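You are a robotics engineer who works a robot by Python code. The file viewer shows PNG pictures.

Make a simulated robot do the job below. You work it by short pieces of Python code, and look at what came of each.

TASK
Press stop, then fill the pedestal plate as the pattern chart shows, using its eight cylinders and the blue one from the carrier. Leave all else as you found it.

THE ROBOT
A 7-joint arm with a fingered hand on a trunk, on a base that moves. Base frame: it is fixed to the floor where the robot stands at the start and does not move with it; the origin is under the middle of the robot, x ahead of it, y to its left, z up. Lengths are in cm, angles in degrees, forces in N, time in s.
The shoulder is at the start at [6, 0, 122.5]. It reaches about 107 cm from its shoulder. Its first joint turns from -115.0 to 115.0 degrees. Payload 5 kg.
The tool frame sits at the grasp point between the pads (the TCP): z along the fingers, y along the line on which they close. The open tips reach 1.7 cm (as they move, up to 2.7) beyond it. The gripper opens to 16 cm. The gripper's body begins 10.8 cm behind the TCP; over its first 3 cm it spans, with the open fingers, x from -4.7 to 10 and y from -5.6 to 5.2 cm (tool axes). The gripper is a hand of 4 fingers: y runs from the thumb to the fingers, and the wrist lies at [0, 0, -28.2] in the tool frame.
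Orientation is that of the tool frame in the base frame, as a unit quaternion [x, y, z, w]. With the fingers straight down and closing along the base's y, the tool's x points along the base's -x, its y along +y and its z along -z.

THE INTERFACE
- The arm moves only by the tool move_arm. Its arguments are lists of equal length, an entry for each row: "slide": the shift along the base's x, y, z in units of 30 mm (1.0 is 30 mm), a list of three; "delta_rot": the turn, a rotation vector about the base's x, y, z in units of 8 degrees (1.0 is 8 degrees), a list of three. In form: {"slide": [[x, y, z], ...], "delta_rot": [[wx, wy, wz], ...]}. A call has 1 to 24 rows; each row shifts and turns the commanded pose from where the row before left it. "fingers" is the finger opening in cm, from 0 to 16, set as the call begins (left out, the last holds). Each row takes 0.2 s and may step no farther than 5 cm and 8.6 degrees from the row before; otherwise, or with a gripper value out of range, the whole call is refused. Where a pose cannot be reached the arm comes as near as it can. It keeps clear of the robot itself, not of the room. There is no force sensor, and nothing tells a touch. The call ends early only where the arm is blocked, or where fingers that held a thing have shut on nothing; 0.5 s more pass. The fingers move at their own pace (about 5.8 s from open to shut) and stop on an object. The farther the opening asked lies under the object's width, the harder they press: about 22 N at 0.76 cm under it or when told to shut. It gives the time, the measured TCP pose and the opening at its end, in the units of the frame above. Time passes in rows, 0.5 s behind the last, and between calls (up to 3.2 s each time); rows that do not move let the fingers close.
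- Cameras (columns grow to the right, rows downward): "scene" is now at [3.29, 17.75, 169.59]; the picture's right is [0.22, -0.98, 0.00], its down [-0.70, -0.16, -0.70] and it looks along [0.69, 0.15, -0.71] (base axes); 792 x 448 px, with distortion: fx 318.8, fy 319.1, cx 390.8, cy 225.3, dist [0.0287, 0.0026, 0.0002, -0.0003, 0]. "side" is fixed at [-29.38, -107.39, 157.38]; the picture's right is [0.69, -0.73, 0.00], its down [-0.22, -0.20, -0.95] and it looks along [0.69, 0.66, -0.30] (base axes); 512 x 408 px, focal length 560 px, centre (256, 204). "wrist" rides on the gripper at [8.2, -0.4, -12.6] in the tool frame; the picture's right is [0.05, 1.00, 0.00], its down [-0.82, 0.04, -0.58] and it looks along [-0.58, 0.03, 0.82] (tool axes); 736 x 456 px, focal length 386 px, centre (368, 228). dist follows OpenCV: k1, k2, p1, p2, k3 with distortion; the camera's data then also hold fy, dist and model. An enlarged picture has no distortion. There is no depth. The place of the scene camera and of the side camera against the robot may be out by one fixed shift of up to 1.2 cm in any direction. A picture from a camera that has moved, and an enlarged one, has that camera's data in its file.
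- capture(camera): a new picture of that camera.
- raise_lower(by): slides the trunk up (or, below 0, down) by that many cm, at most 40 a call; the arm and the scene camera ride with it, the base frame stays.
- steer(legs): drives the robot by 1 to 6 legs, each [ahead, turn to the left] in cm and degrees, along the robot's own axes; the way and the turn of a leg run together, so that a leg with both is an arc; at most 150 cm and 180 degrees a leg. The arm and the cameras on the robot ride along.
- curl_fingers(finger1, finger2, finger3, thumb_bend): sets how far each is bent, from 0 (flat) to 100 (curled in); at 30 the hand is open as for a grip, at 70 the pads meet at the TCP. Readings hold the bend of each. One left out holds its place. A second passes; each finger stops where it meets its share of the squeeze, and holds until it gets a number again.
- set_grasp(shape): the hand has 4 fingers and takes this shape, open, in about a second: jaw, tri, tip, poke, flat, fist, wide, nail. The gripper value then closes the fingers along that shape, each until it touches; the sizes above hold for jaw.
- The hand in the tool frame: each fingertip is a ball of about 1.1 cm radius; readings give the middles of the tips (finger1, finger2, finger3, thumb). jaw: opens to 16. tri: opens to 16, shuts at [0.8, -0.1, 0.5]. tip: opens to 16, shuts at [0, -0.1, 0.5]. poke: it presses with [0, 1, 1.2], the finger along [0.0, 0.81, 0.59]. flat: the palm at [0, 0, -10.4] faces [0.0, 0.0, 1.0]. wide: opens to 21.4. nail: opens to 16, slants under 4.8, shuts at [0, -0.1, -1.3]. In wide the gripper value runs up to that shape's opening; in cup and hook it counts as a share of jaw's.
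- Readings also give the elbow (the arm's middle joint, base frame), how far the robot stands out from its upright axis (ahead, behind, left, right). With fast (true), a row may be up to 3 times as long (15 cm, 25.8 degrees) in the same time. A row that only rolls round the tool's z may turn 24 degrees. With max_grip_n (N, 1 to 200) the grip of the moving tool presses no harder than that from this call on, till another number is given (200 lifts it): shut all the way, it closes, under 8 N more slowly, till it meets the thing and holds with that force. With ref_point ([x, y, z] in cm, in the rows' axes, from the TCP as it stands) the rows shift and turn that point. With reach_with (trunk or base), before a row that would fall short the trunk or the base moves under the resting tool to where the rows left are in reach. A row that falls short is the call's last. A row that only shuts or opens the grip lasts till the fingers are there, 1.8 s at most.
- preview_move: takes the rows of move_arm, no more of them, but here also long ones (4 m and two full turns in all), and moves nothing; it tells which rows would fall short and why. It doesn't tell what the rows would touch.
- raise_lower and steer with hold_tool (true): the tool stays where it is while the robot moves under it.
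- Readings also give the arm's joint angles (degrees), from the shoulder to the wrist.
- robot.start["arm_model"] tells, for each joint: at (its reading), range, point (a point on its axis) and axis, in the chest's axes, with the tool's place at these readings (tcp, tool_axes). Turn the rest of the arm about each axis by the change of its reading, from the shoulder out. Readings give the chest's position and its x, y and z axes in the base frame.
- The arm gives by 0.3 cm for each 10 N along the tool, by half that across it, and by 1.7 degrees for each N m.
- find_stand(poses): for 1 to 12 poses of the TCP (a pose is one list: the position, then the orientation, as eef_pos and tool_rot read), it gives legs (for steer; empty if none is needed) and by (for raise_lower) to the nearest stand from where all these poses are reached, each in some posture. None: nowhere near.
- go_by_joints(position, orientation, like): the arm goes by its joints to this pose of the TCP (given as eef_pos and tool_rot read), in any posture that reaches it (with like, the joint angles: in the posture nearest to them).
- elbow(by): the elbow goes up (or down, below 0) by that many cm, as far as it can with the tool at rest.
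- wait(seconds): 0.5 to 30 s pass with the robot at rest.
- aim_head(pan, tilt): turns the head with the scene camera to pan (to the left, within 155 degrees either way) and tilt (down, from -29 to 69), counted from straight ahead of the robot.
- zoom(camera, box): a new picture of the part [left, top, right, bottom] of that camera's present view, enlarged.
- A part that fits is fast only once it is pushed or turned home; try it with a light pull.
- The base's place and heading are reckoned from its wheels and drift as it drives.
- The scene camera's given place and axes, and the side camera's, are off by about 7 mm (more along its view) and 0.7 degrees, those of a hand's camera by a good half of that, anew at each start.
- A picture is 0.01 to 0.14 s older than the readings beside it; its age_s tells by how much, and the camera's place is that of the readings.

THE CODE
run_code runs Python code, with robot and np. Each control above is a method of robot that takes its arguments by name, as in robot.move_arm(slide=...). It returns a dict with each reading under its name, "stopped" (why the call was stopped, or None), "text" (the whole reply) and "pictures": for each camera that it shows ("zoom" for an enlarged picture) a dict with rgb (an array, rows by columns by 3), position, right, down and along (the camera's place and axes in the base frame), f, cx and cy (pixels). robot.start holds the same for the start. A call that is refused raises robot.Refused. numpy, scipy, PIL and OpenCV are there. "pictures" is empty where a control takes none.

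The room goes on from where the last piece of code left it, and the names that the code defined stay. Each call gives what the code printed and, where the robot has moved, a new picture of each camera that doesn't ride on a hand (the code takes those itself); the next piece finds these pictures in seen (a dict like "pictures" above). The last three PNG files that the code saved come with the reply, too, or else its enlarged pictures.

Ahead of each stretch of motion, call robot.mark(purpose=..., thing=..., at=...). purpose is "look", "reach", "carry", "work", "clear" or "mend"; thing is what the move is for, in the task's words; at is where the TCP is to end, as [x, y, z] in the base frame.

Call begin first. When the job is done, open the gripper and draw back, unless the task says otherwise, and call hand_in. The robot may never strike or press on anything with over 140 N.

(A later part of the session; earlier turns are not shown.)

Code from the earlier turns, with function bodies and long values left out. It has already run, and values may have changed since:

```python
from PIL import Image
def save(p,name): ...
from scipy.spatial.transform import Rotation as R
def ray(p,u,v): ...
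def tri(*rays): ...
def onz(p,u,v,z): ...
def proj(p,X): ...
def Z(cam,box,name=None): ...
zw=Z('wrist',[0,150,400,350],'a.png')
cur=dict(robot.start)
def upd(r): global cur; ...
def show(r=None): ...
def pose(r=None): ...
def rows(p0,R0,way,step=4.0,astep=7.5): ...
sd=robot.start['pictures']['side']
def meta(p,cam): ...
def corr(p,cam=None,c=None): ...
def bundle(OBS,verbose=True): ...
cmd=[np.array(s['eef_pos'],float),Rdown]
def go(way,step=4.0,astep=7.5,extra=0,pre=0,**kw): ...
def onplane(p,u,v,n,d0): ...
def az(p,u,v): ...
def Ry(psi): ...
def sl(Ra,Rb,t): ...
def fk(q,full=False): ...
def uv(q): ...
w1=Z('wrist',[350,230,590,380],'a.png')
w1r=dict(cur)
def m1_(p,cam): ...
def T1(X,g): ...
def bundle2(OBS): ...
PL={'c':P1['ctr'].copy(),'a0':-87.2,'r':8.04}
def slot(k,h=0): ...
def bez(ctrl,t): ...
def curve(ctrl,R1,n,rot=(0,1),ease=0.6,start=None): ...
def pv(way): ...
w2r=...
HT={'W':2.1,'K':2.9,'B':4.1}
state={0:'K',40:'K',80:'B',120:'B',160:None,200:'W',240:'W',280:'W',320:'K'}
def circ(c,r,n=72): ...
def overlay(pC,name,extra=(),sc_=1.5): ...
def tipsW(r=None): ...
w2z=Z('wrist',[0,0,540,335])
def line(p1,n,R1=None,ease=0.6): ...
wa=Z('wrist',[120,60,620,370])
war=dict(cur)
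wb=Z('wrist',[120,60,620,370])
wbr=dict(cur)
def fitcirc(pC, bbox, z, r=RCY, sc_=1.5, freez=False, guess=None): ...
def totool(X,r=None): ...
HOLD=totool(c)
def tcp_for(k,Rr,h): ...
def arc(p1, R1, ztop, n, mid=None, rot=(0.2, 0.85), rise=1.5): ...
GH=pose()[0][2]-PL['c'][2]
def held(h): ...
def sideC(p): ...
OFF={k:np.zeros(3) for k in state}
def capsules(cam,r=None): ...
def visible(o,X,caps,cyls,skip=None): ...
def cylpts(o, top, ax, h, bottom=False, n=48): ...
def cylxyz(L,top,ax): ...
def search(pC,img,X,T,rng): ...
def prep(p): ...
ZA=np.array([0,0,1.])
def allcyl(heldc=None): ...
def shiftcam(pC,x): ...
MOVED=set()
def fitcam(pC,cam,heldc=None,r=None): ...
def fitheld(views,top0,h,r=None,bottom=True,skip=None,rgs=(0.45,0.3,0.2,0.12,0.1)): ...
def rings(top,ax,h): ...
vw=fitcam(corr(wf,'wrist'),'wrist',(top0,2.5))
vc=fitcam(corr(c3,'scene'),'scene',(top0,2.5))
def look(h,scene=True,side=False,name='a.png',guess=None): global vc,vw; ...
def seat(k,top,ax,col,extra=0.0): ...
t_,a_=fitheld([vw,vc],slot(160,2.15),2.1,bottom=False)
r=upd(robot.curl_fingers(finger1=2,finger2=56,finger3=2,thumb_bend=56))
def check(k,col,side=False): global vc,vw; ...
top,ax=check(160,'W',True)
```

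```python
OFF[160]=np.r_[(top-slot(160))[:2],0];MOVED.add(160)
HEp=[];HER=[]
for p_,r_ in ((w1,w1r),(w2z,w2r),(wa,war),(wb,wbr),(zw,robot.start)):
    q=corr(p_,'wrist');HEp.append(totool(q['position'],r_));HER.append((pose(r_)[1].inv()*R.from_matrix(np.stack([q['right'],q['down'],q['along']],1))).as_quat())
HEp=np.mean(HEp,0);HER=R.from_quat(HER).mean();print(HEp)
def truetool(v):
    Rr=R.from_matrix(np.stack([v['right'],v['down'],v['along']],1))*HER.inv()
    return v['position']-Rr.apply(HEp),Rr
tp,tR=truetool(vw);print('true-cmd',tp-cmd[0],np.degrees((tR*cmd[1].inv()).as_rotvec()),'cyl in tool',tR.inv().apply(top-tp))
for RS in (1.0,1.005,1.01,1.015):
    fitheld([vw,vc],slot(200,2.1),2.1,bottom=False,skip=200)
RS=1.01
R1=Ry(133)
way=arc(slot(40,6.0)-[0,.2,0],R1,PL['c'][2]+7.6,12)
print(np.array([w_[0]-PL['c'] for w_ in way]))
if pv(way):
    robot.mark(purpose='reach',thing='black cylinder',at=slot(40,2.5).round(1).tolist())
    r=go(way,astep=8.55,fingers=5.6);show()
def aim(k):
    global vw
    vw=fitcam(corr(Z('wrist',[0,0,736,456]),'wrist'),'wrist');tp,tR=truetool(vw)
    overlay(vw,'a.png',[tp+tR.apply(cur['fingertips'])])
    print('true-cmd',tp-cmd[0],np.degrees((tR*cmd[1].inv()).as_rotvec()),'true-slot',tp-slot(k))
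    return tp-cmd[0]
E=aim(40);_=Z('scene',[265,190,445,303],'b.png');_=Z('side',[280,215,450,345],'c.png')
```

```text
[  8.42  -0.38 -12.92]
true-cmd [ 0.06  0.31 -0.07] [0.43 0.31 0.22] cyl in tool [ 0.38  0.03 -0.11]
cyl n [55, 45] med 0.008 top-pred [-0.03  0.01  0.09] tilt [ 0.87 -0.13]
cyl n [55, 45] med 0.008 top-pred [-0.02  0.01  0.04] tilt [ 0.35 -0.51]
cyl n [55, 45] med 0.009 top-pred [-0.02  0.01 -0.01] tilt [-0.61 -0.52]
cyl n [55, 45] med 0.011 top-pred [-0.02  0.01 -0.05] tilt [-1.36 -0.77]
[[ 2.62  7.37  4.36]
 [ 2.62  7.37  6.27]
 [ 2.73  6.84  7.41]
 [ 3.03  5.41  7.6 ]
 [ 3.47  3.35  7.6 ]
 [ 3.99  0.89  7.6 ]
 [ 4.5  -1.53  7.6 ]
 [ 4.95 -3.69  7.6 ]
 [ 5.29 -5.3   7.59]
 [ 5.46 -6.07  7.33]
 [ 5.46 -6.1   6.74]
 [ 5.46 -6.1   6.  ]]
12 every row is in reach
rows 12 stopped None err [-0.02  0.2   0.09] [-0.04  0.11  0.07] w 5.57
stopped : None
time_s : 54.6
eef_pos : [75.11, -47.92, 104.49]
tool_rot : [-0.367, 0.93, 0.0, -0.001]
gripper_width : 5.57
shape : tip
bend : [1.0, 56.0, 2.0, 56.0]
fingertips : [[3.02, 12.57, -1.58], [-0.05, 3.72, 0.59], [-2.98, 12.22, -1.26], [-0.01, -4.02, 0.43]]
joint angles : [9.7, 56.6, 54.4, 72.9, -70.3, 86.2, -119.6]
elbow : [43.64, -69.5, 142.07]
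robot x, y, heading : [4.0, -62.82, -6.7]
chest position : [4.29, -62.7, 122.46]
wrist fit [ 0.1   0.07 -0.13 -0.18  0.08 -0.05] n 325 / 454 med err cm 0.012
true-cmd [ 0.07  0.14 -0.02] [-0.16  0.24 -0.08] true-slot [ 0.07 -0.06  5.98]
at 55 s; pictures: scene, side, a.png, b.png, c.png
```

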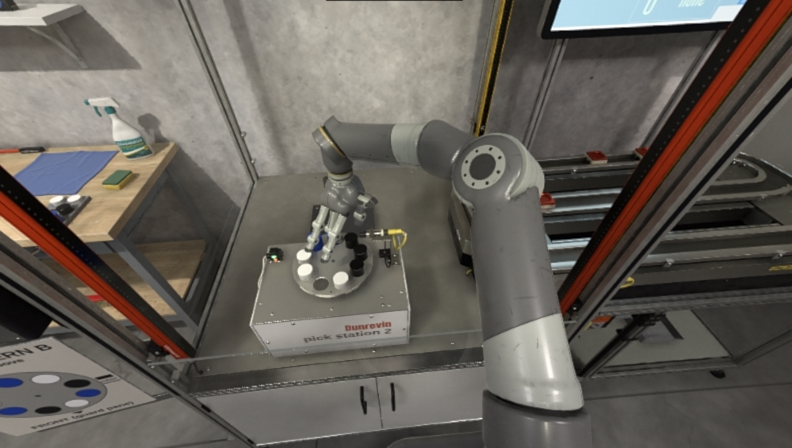

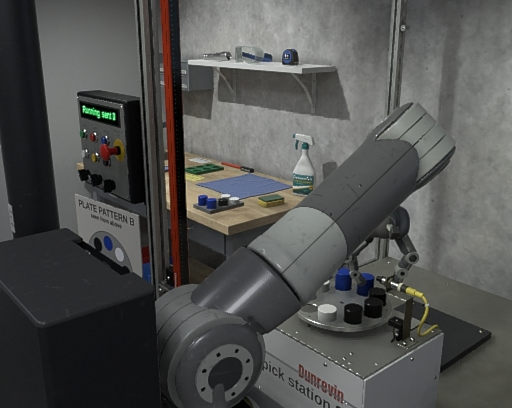

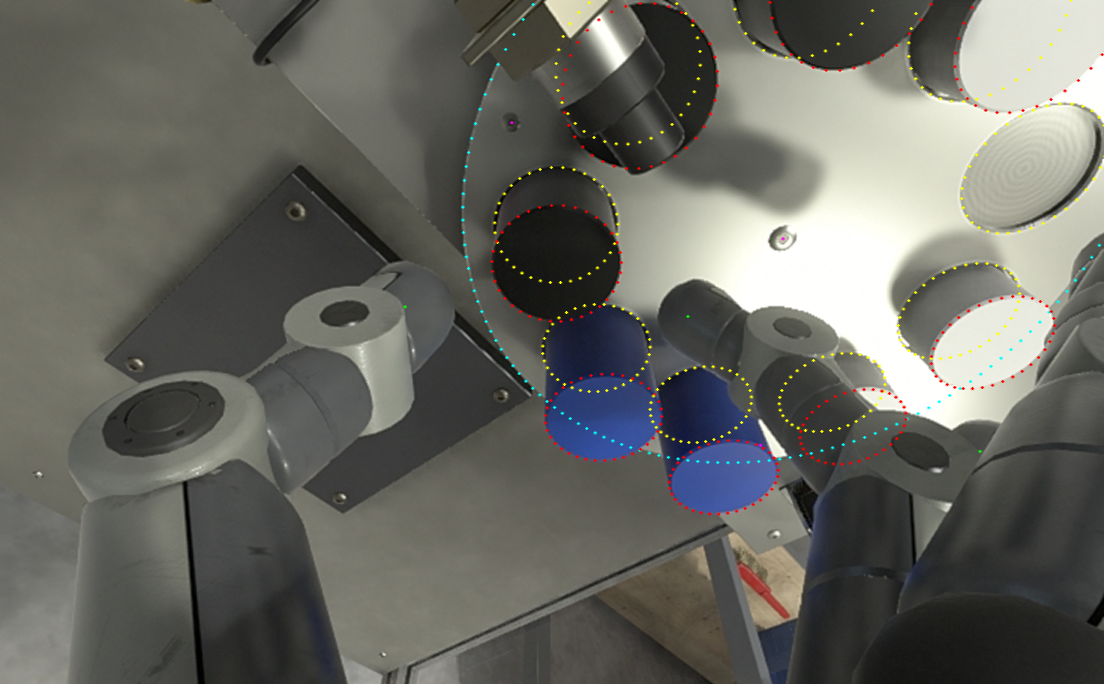

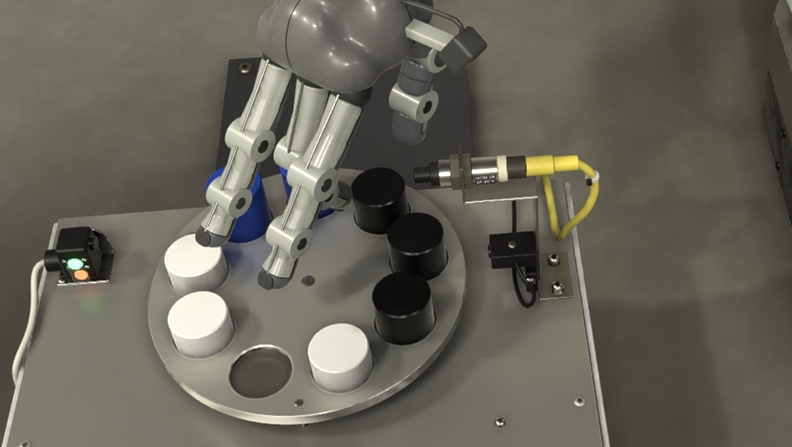

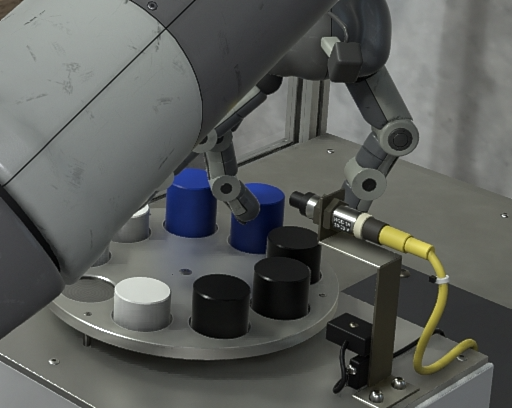

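```python
RS=1.007
st=dict(state);state[160]=None;state[240]='W'
v=fitcam(corr(wa,'wrist'),'wrist',r=war);tp,tR=truetool(v);print('grasp 1: cyl in tool',tR.inv().apply(slot(240,2.1)-tp))
state.update(st)
def grab(k,gh,E,n=4,off=(0,0,0)):
    global HOLD,GH,vw
    col=state[k]
    go(line(slot(k,gh)+OFF[k]-E-cmd[1].apply(off),n))
    go([],extra=1,fingers=3.0,max_grip_n=10);print(cur['bend'],cur['fingertips'])
    state[k]=None;top0=slot(k,HT[col])
    vw=fitcam(corr(Z('wrist',[0,0,736,456]),'wrist'),'wrist',(top0,HT[col]));tp,tR=truetool(vw)
    top,ax=fitheld([vw],top0,HT[col],bottom=False)
    o=vw['position'];top=o+(top-o)*(top0[2]-o[2])/(top[2]-o[2])
    HOLD=tR.inv().apply(top-tp);GH=tp[2]-PL['c'][2];print('HOLD',HOLD,'GH',GH,'top-slot',top-slot(k),'E',tp-cmd[0])
    overlay(vw,'a.png',rings(top,ZA,HT[col]))
grab(40,2.5,E)
```

```text
wrist fit [ 0.01 -0.06 -0.24  0.06  0.1   0.16] n 204 / 412 med err cm 0.015
grasp 1: cyl in tool [ 0.12 -0.06 -0.23]
rows 4 stopped None err [-0.01  0.16 -0.12] [ 0.09  0.4  -0.08] w 5.57
rows 1 stopped None err [-0.11  0.15 -0.06] [ 0.13  0.3  -0.08] w 3.75
[12.0, 62.0, 13.0, 60.0] [[2.98, 11.32, -0.68], [0.03, 2.77, 0.54], [-3.0, 11.18, -0.36], [-0.01, -2.9, 0.46]]
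wrist fit [ 0.06  0.08 -0.08 -0.14 -0.07 -0.09] n 197 / 340 med err cm 0.012
cyl n [33] med 0.007 top-pred [-0.04  0.09 -0.05] tilt [-0.44 -1.07]
HOLD [-0.06  0.07 -0.56] GH 2.343556798959071 top-slot [-0.07  0.07  2.9 ] E [ 0.01  0.11 -0.18]
at 57 s; pictures: scene, side, a.png
```

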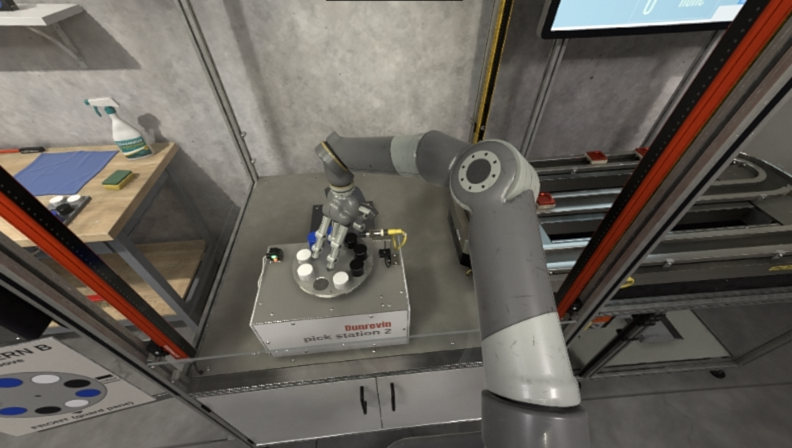

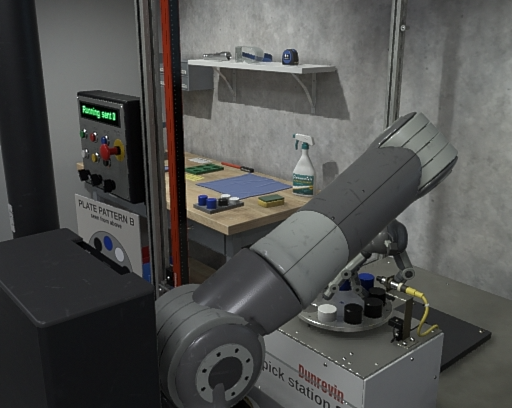

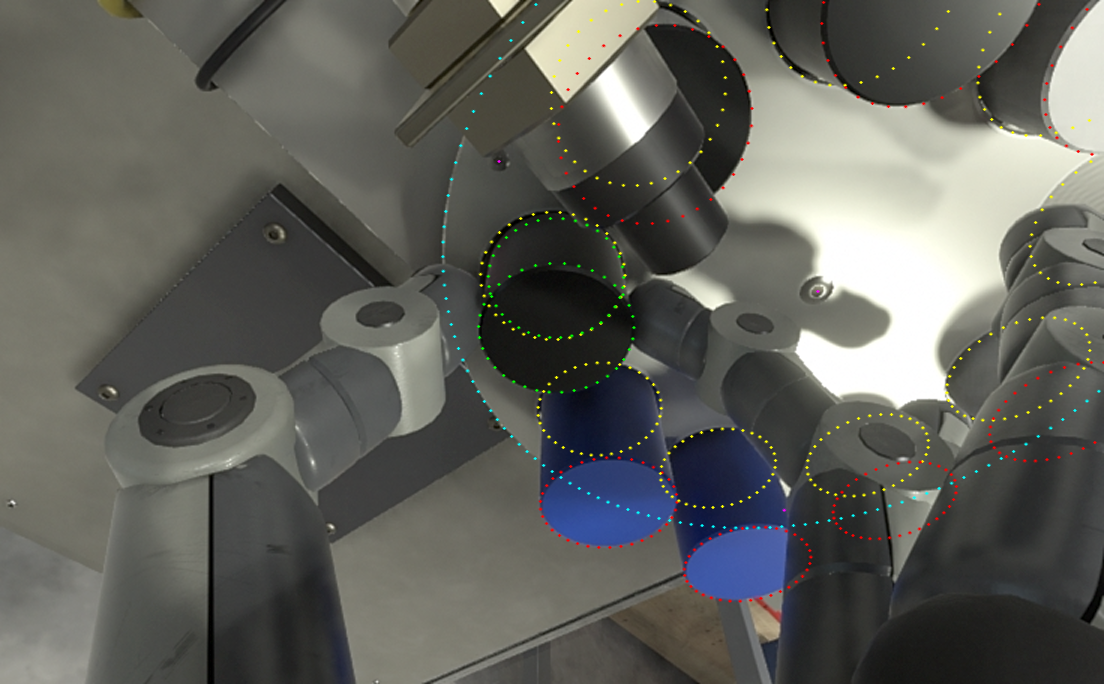

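```python
def carry(k,psi,ztop,n,thing,E,mid=None,rot=(0.2,0.85),hov=1.3):
    R1=Ry(psi);way=arc(tcp_for(k,R1,GH+hov)-E,R1,PL['c'][2]+ztop,n,mid=None if mid is None else [PL['c']+np.r_[m_,0] for m_ in mid],rot=rot)
    assert pv(way)
    robot.mark(purpose='carry',thing=thing,at=tcp_for(k,R1,GH).round(1).tolist())
    go(way,astep=8.55);print(cur['bend'],cur['joint angles'],cur['elbow'])
def look2(k,col,scene=True):
    global vw,vc
    h=HT[col]+0.4;g=pose()[0]+pose()[1].apply(HOLD)
    vw=fitcam(corr(Z('wrist',[0,0,736,456]),'wrist'),'wrist',(g,h));tp,tR=truetool(vw);g=tp+tR.apply(HOLD);vv=[vw]
    print('E',tp-cmd[0])
    t1,a1=fitheld([vw],g,h);print(' wrist only: top',t1-slot(k),'foot',t1-h*a1-slot(k))
    vc=fitcam(corr(Z('scene',[265,220,405,303]),'scene'),'scene',(g,h))
    if scene: vv.append(vc)
    top,ax=fitheld(vv,g,h);print(' both: top',top-slot(k),'foot',top-h*ax-slot(k))
    overlay(vw,'a.png',rings(top,ax,h));overlay(vc,'b.png',rings(top,ax,h));return top,ax
carry(240,138,5.4,11,'black cylinder',np.array([0,.12,0]),mid=[(1,1)])
top,ax=look2(240,'K')
```

```text
11 every row is in reach
rows 11 stopped None err [-0.12  0.04  0.02] [-0.06 -0.15  0.26] w 3.73
[27.0, 62.0, 21.0, 60.0] [8.6, 50.9, 60.2, 95.5, -69.9, 75.0, -99.6] [41.27, -68.1, 145.37]
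wrist fit [ 0.14  0.04 -0.09  0.03  0.08  0.04] n 293 / 386 med err cm 0.014
E [-0.03  0.27 -0.13]
cyl n [59] med 0.007 top-pred [-0.07 -0.01  0.01] tilt [-2.18  0.26]
 wrist only: top [-0.1   0.14  4.08] foot [0.03 0.12 0.78]
scene fit [-0.01  1.09  0.1  -0.53  0.01 -0.43] n 250 / 251 med err cm 0.013
cyl n [59, 38] med 0.010 top-pred [-0.    0.07 -0.05] tilt [-0.74  1.6 ]
 both: top [-0.03  0.22  4.01] foot [0.02 0.12 0.72]
at 59 s; pictures: scene, side, a.png, b.png
```

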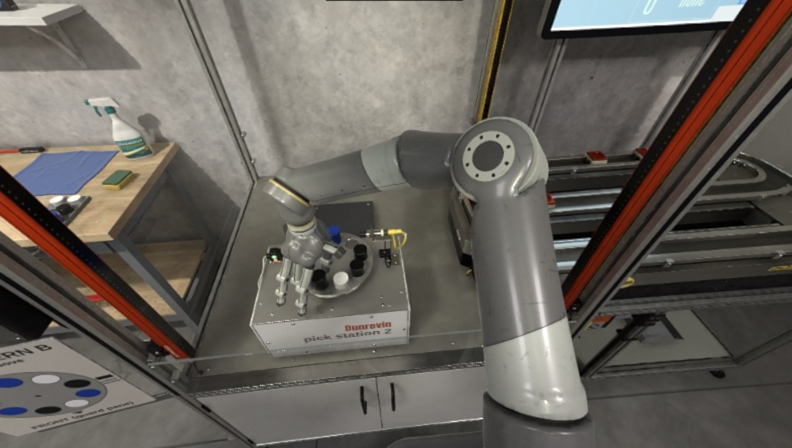

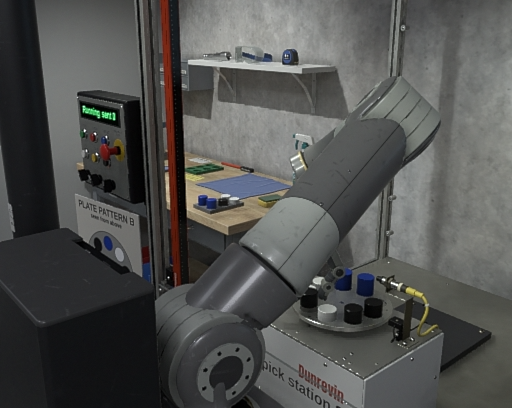

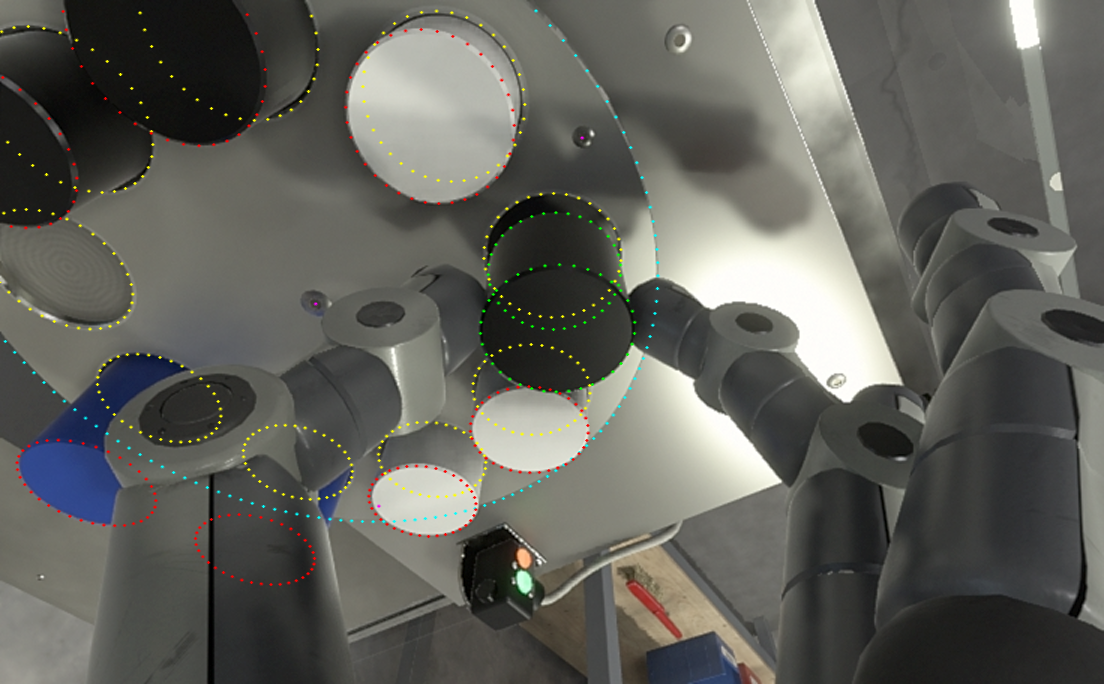

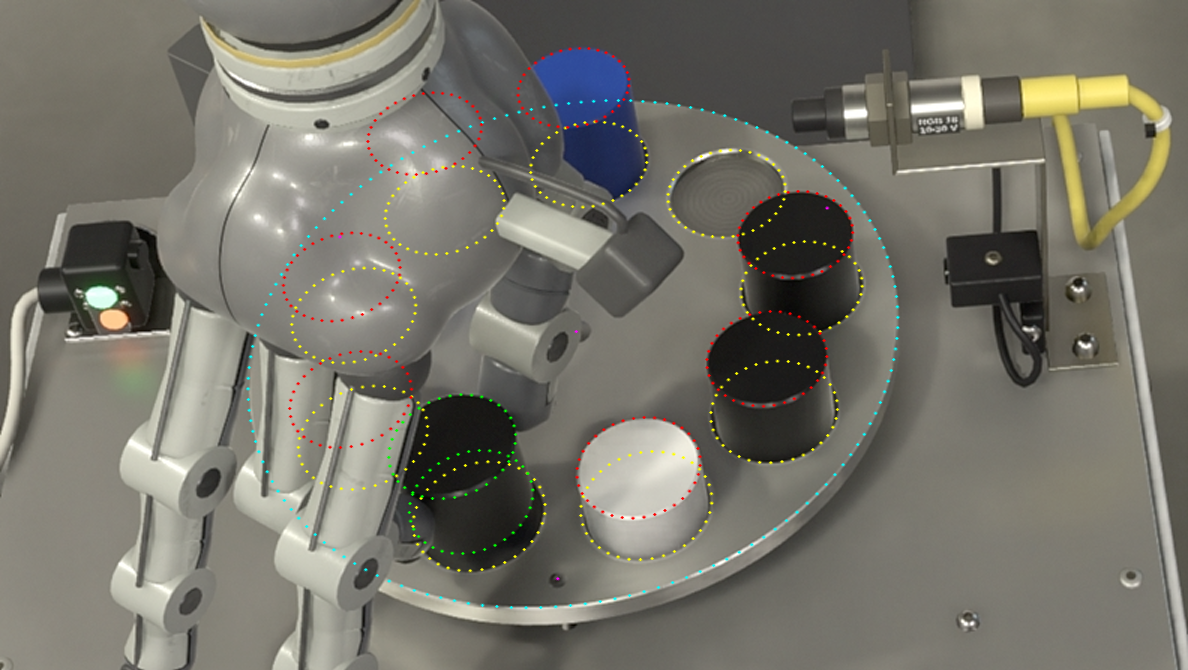

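```python
def place(k,col,top,ax,thing):
    global vw
    seat(k,top,ax,col)
    top0=slot(k,HT[col])
    vw=fitcam(corr(Z('wrist',[0,0,736,456]),'wrist'),'wrist',(top0,HT[col]))
    t,a=fitheld([vw],top0,HT[col],bottom=False);overlay(vw,'a.png',rings(t,a,HT[col]))
    d=t-top0
    assert np.hypot(*d[:2])<0.33 and abs(d[2])<0.22,'not seated?'
    robot.mark(purpose='clear',thing=thing,at=slot(k,GH+4).round(1).tolist())
    go([],extra=1,fingers=5.6);print(cur['bend'])
    t,a=check(k,col);d=t-top0;OFF[k]=np.r_[d[:2],0];MOVED.add(k)
    assert np.hypot(*d[:2])<0.25 and abs(d[2])<0.15,'not seated?'
def reach(k,psi,ztop,zh,n,thing,E=np.array([0,.22,0]),mid=None,rot=(0.25,0.9)):
    R1=Ry(psi);way=arc(slot(k,zh)+OFF[k]-E,R1,PL['c'][2]+ztop,n,mid=None if mid is None else [PL['c']+np.r_[m_,0] for m_ in mid],rot=rot)
    assert pv(way)
    robot.mark(purpose='reach',thing=thing,at=slot(k,HT[state[k]]-0.3).round(1).tolist())
    go(way,astep=8.55);print(cur['bend'],cur['joint angles'],cur['elbow'])
    return aim(k)
place(240,'K',top,ax,'black cylinder')
E=reach(200,98,6.4,5.0,9,'white cylinder')
```

```text
shift [-0.01 -0.14  0.  ] down 1.1149462226042601
rows 4 stopped None err [-0.05  0.07  0.1 ] [-0.01 -0.26  0.26] w 3.73
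wrist fit [ 0.13  0.16 -0.2   0.15  0.16  0.04] n 304 / 396 med err cm 0.012
cyl n [37] med 0.005 top-pred [0.12 0.   0.16] tilt [ 0.86 -0.12]
rows 1 stopped None err [-0.17  0.2   0.1 ] [ 0.05 -0.1   0.26] w 5.56
[3.0, 56.0, 3.0, 56.0]
wrist fit [ 0.07  0.04 -0.11 -0.    0.06  0.05] n 287 / 385 med err cm 0.013
scene fit [-0.11  0.72  0.13 -0.28 -0.03 -0.38] n 249 / 250 med err cm 0.013
cyl n [50, 21] med 0.012 top-pred [-0.02  0.15  0.15] tilt [-0.42  4.29]
Traceback (most recent call last):
  File "code47", line 19, in <module>
    place(240,'K',top,ax,'black cylinder')
    ~~~~~^^^^^^^^^^^^^^^^^^^^^^^^^^^^^^^^^
  File "code47", line 12, in place
    assert np.hypot(*d[:2])<0.25 and abs(d[2])<0.15,'not seated?'
           ^^^^^^^^^^^^^^^^^^^^^^^^^^^^^^^^^^^^^^^^
AssertionError: not seated?
at 62 s; pictures: scene, side, a.png, b.png
```

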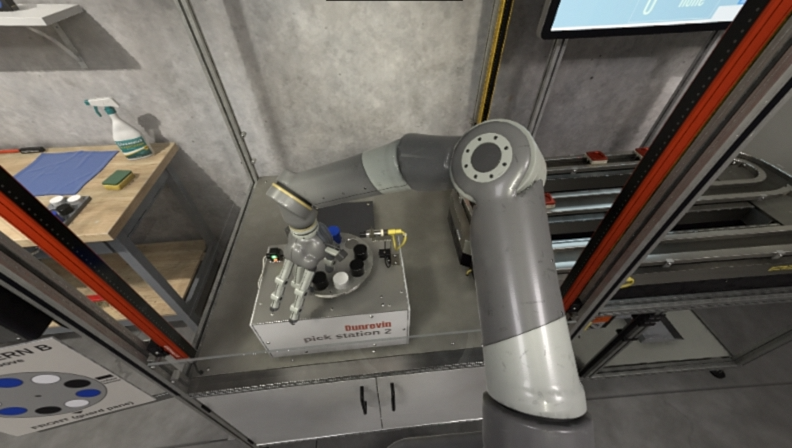

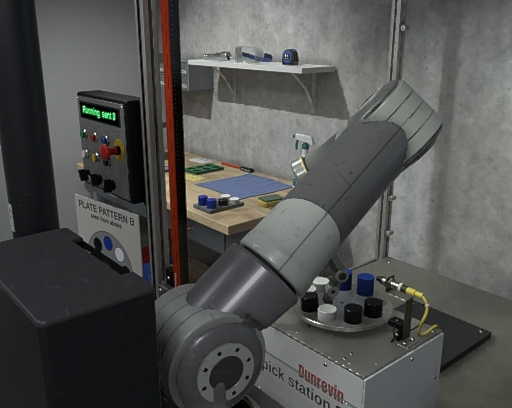

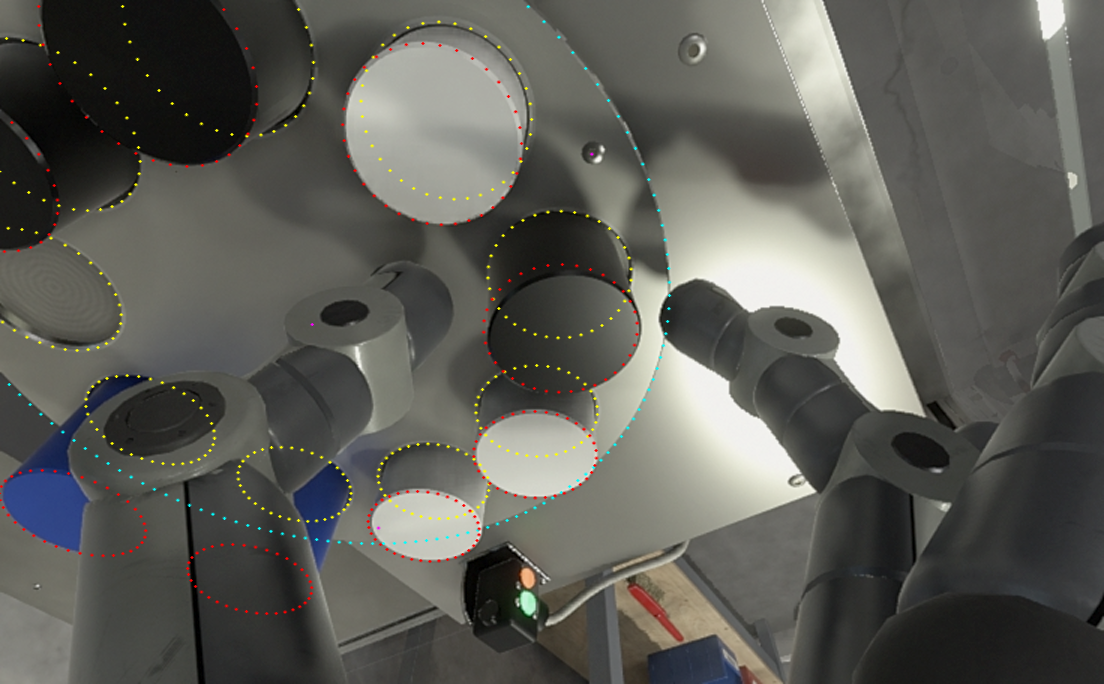

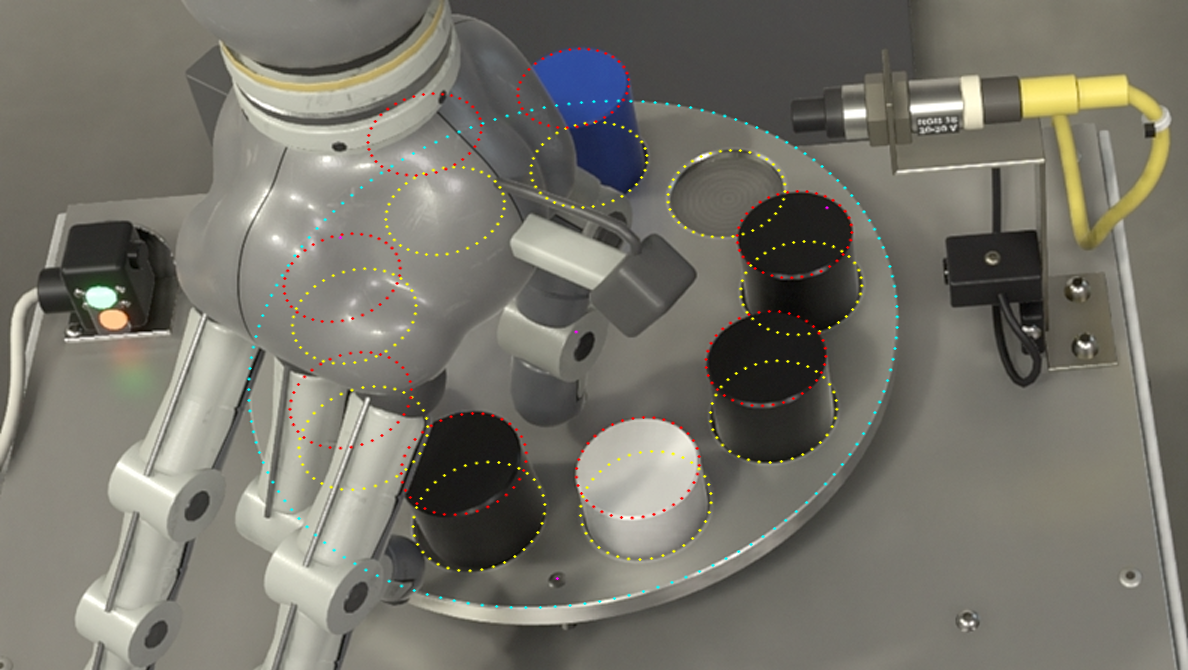

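```python
vs=fitcam(sideC(Z('side',[280,262,380,342])),'side');overlay(vs,'a.png',sc_=2)
t,a=fitheld([vw,vc,vs],slot(240,2.9),2.9,bottom=False,skip=240)
p=Z('side',[290,280,340,320]);Image.fromarray((255*(p['rgb']/255.)**0.6).astype(np.uint8)).resize((1024,816),Image.BICUBIC).save('b.png')
p=Z('wrist',[280,120,480,280]);Image.fromarray((255*(p['rgb']/255.)**0.55).astype(np.uint8)).resize((1104,684),Image.BICUBIC).save('c.png')
```

```text
side fit [-0.02 -0.13 -0.03 -0.02 -0.03  0.07] n 248 / 297 med err cm 0.011
cyl n [50, 21] med 0.012 top-pred [-0.02  0.15  0.15] tilt [-0.42  4.29]
at 62 s; pictures: a.png, b.png, c.png
```

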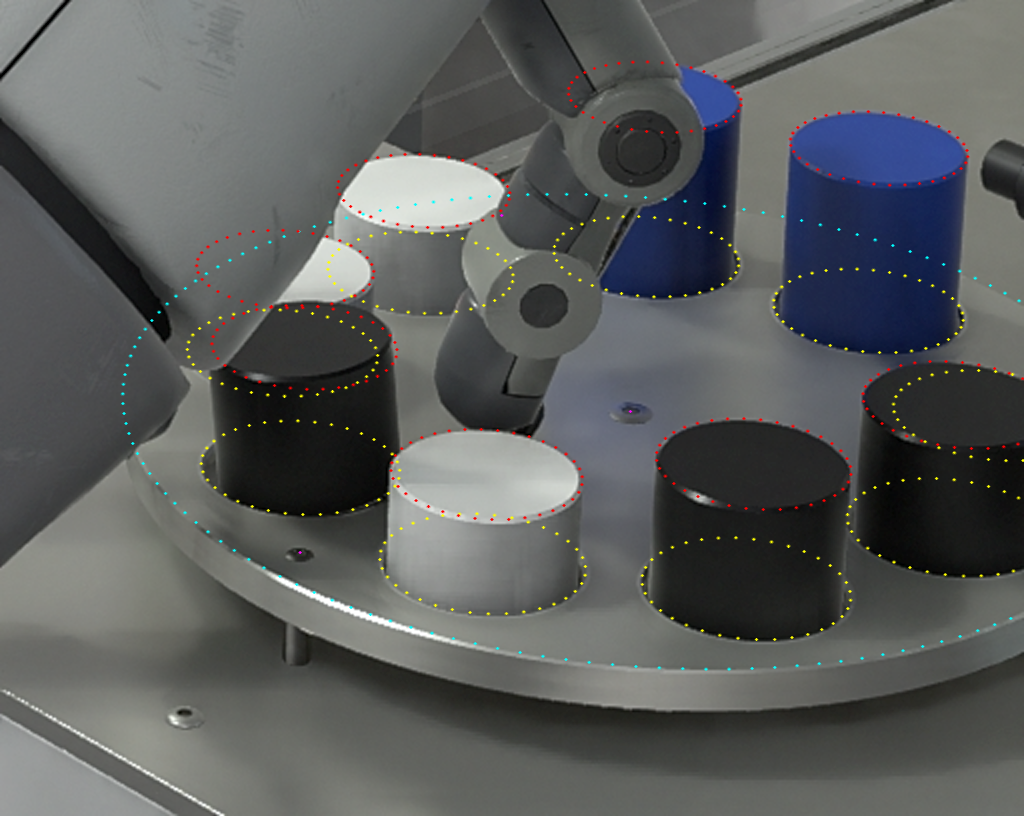

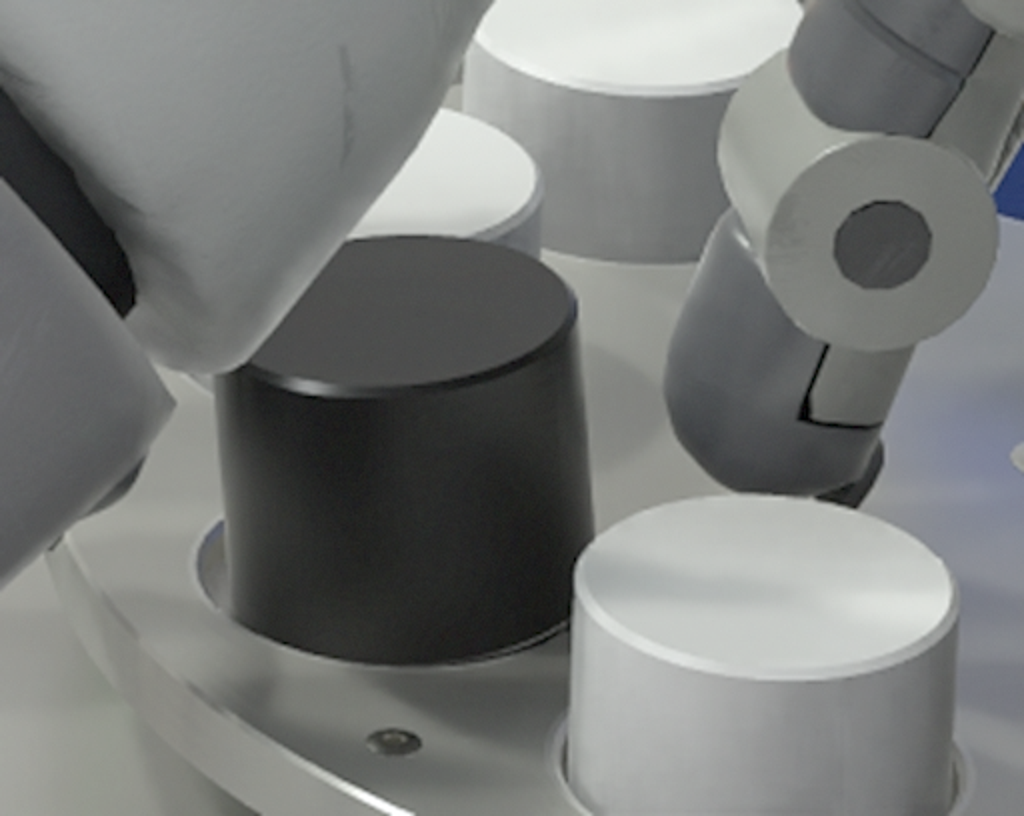

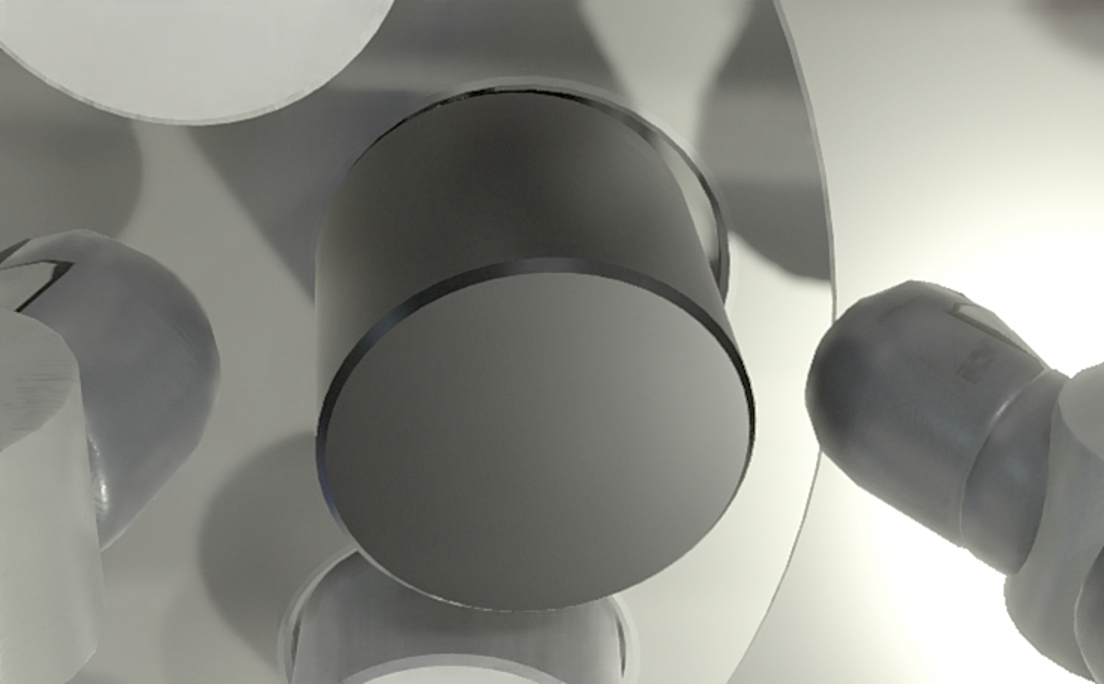

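```python
tp,tR=truetool(vw);print('cyl top in tool',tR.inv().apply(t-tp),'slot in tool',tR.inv().apply(slot(240)-tp),'foot',t-3.3*a-slot(240))
robot.mark(purpose='mend',thing='black cylinder',at=slot(240,GH).round(1).tolist())
dv=np.array([np.cos(np.radians(125)),np.sin(np.radians(125)),0]);p0=cmd[0].copy()
go([(p0+dv*0.12,None)]*4+[(p0+dv*0.25,None),(p0+dv*0.36-[0,0,.12],None)],fingers=3.0,max_grip_n=10)
def closeup():
    p=Z('wrist',[280,120,480,280]);Image.fromarray((255*(p['rgb']/255.)**0.55).astype(np.uint8)).resize((1104,684),Image.BICUBIC).save('c.png')
def sidezoom(k):
    u,v=proj(sideC(sd),slot(k,1.5))[0];u=int(u);v=int(v)
    p=Z('side',[u-25,v-20,u+25,v+20]);Image.fromarray((255*(p['rgb']/255.)**0.6).astype(np.uint8)).resize((1024,816),Image.BICUBIC).save('b.png')
t,a=check(240,'K');print('foot',t-3.3*a-slot(240));sidezoom(240);closeup()
```

```text
cyl top in tool [-0.17  0.3  -0.58] slot in tool [-0.08  0.18  2.47] foot [ 0.   -0.1  -0.24]
rows 6 stopped None err [-0.01  0.15  0.03] [ 0.05 -0.1   0.26] w 3.79
wrist fit [ 0.08  0.09 -0.16  0.02  0.17 -0.02] n 277 / 385 med err cm 0.012
scene fit [-0.07  0.76  0.13 -0.31 -0.01 -0.36] n 252 / 253 med err cm 0.013
cyl n [40, 20] med 0.010 top-pred [-0.18  0.29  0.11] tilt [-1.58  2.85]
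foot [-0.09  0.13 -0.29]
at 64 s; pictures: scene, side, a.png, b.png, c.png
```

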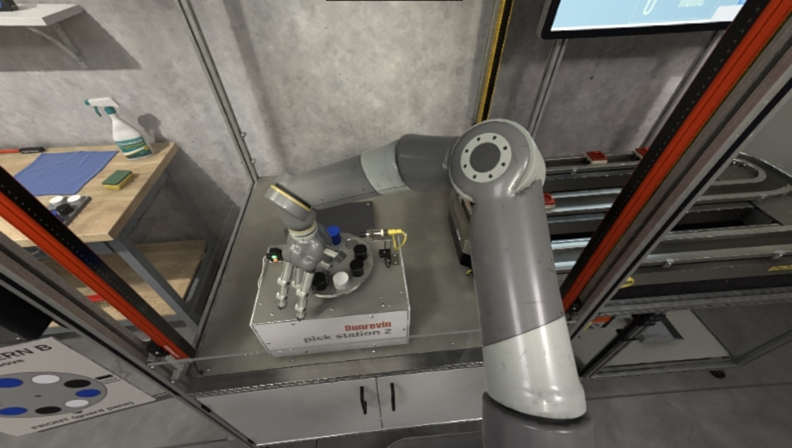

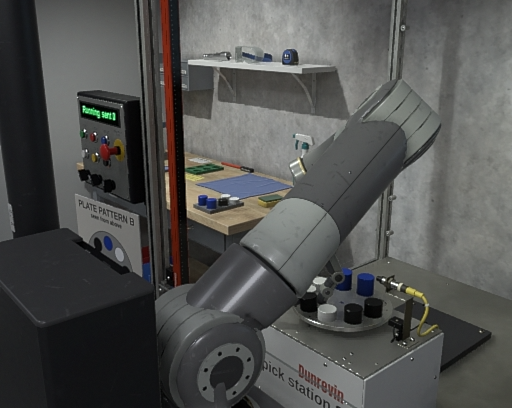

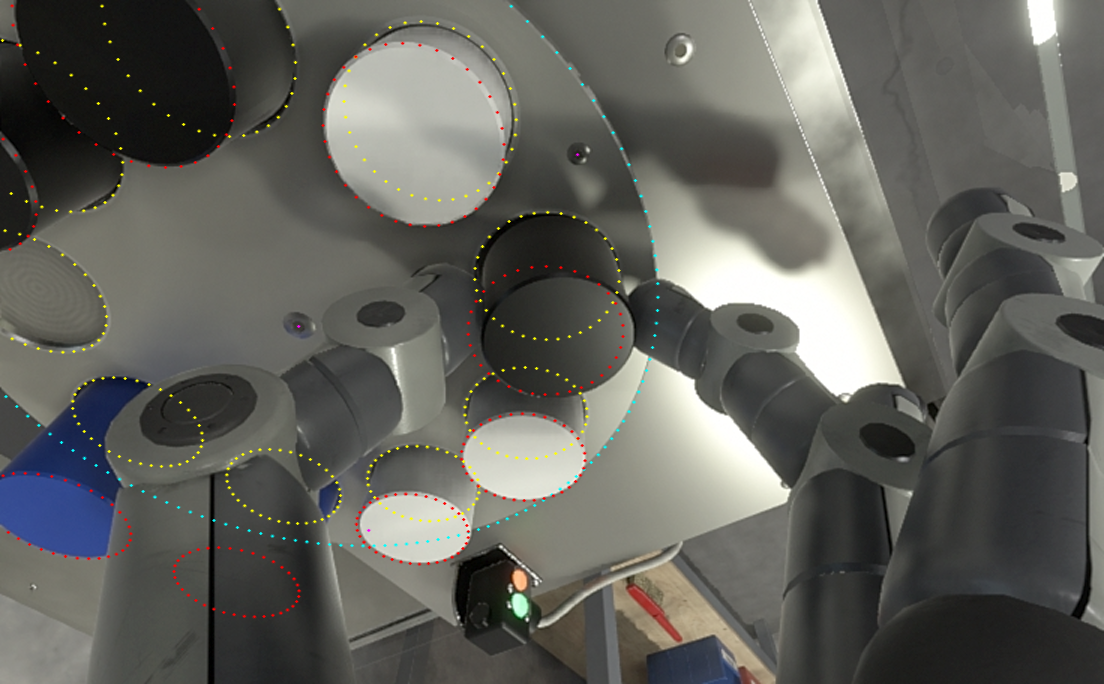

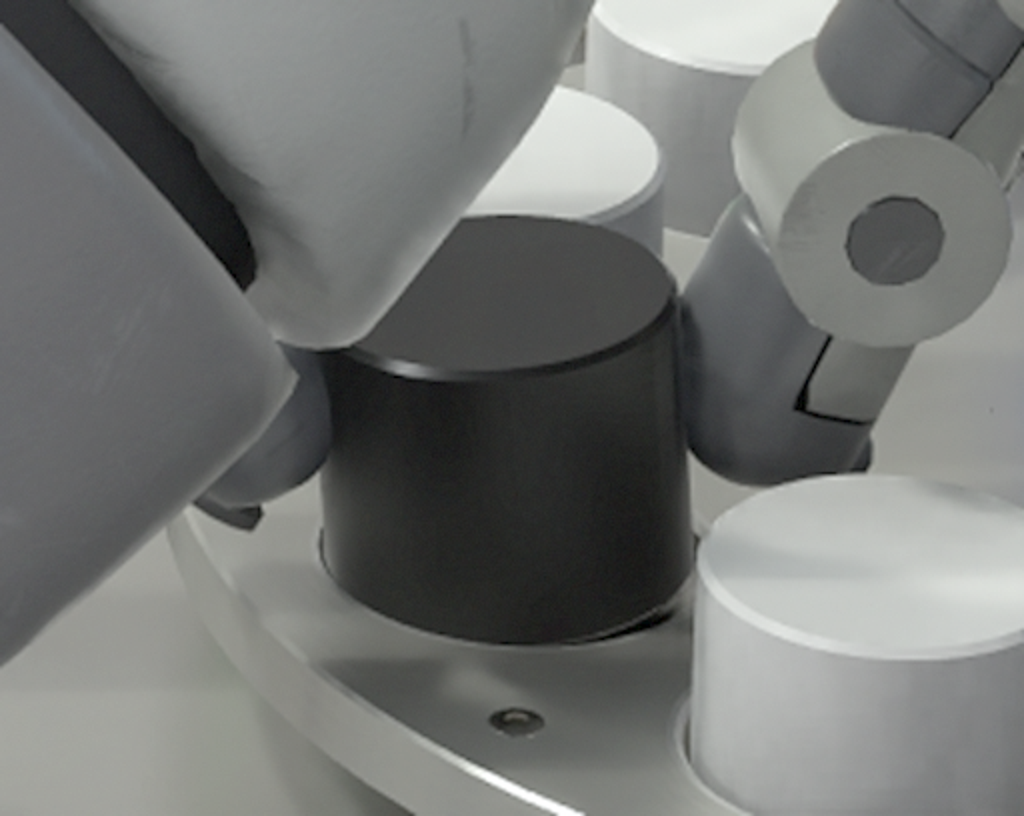

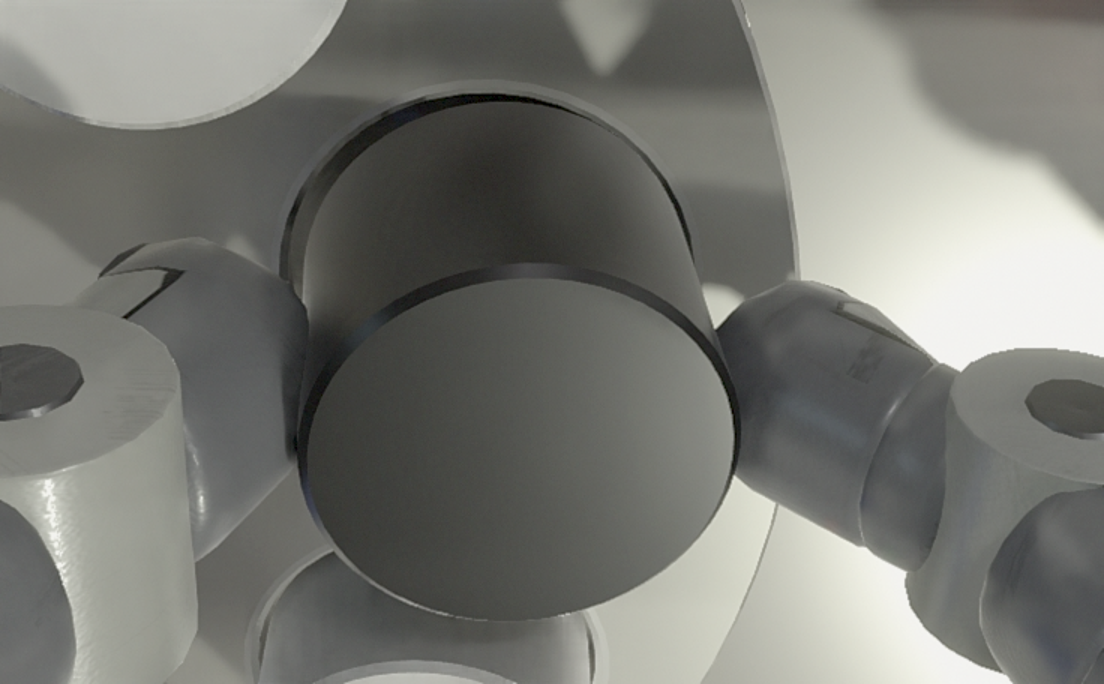

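```python
robot.mark(purpose='clear',thing='black cylinder',at=slot(240,GH+4).round(1).tolist())
go([],extra=1,fingers=5.6)
t,a=check(240,'K');print('foot',t-3.3*a-slot(240));sidezoom(240);closeup()
```

```text
rows 1 stopped None err [-0.01  0.17  0.01] [ 0.05 -0.1   0.26] w 5.67
wrist fit [ 0.08  0.09 -0.15  0.03  0.17  0.  ] n 282 / 390 med err cm 0.013
scene fit [-0.07  0.85  0.05 -0.38 -0.04 -0.39] n 258 / 259 med err cm 0.013
cyl n [55, 23] med 0.012 top-pred [-0.06  0.11 -0.05] tilt [0.69 0.79]
foot [-0.1   0.07 -0.45]
at 65 s; pictures: scene, side, a.png, b.png, c.png
```

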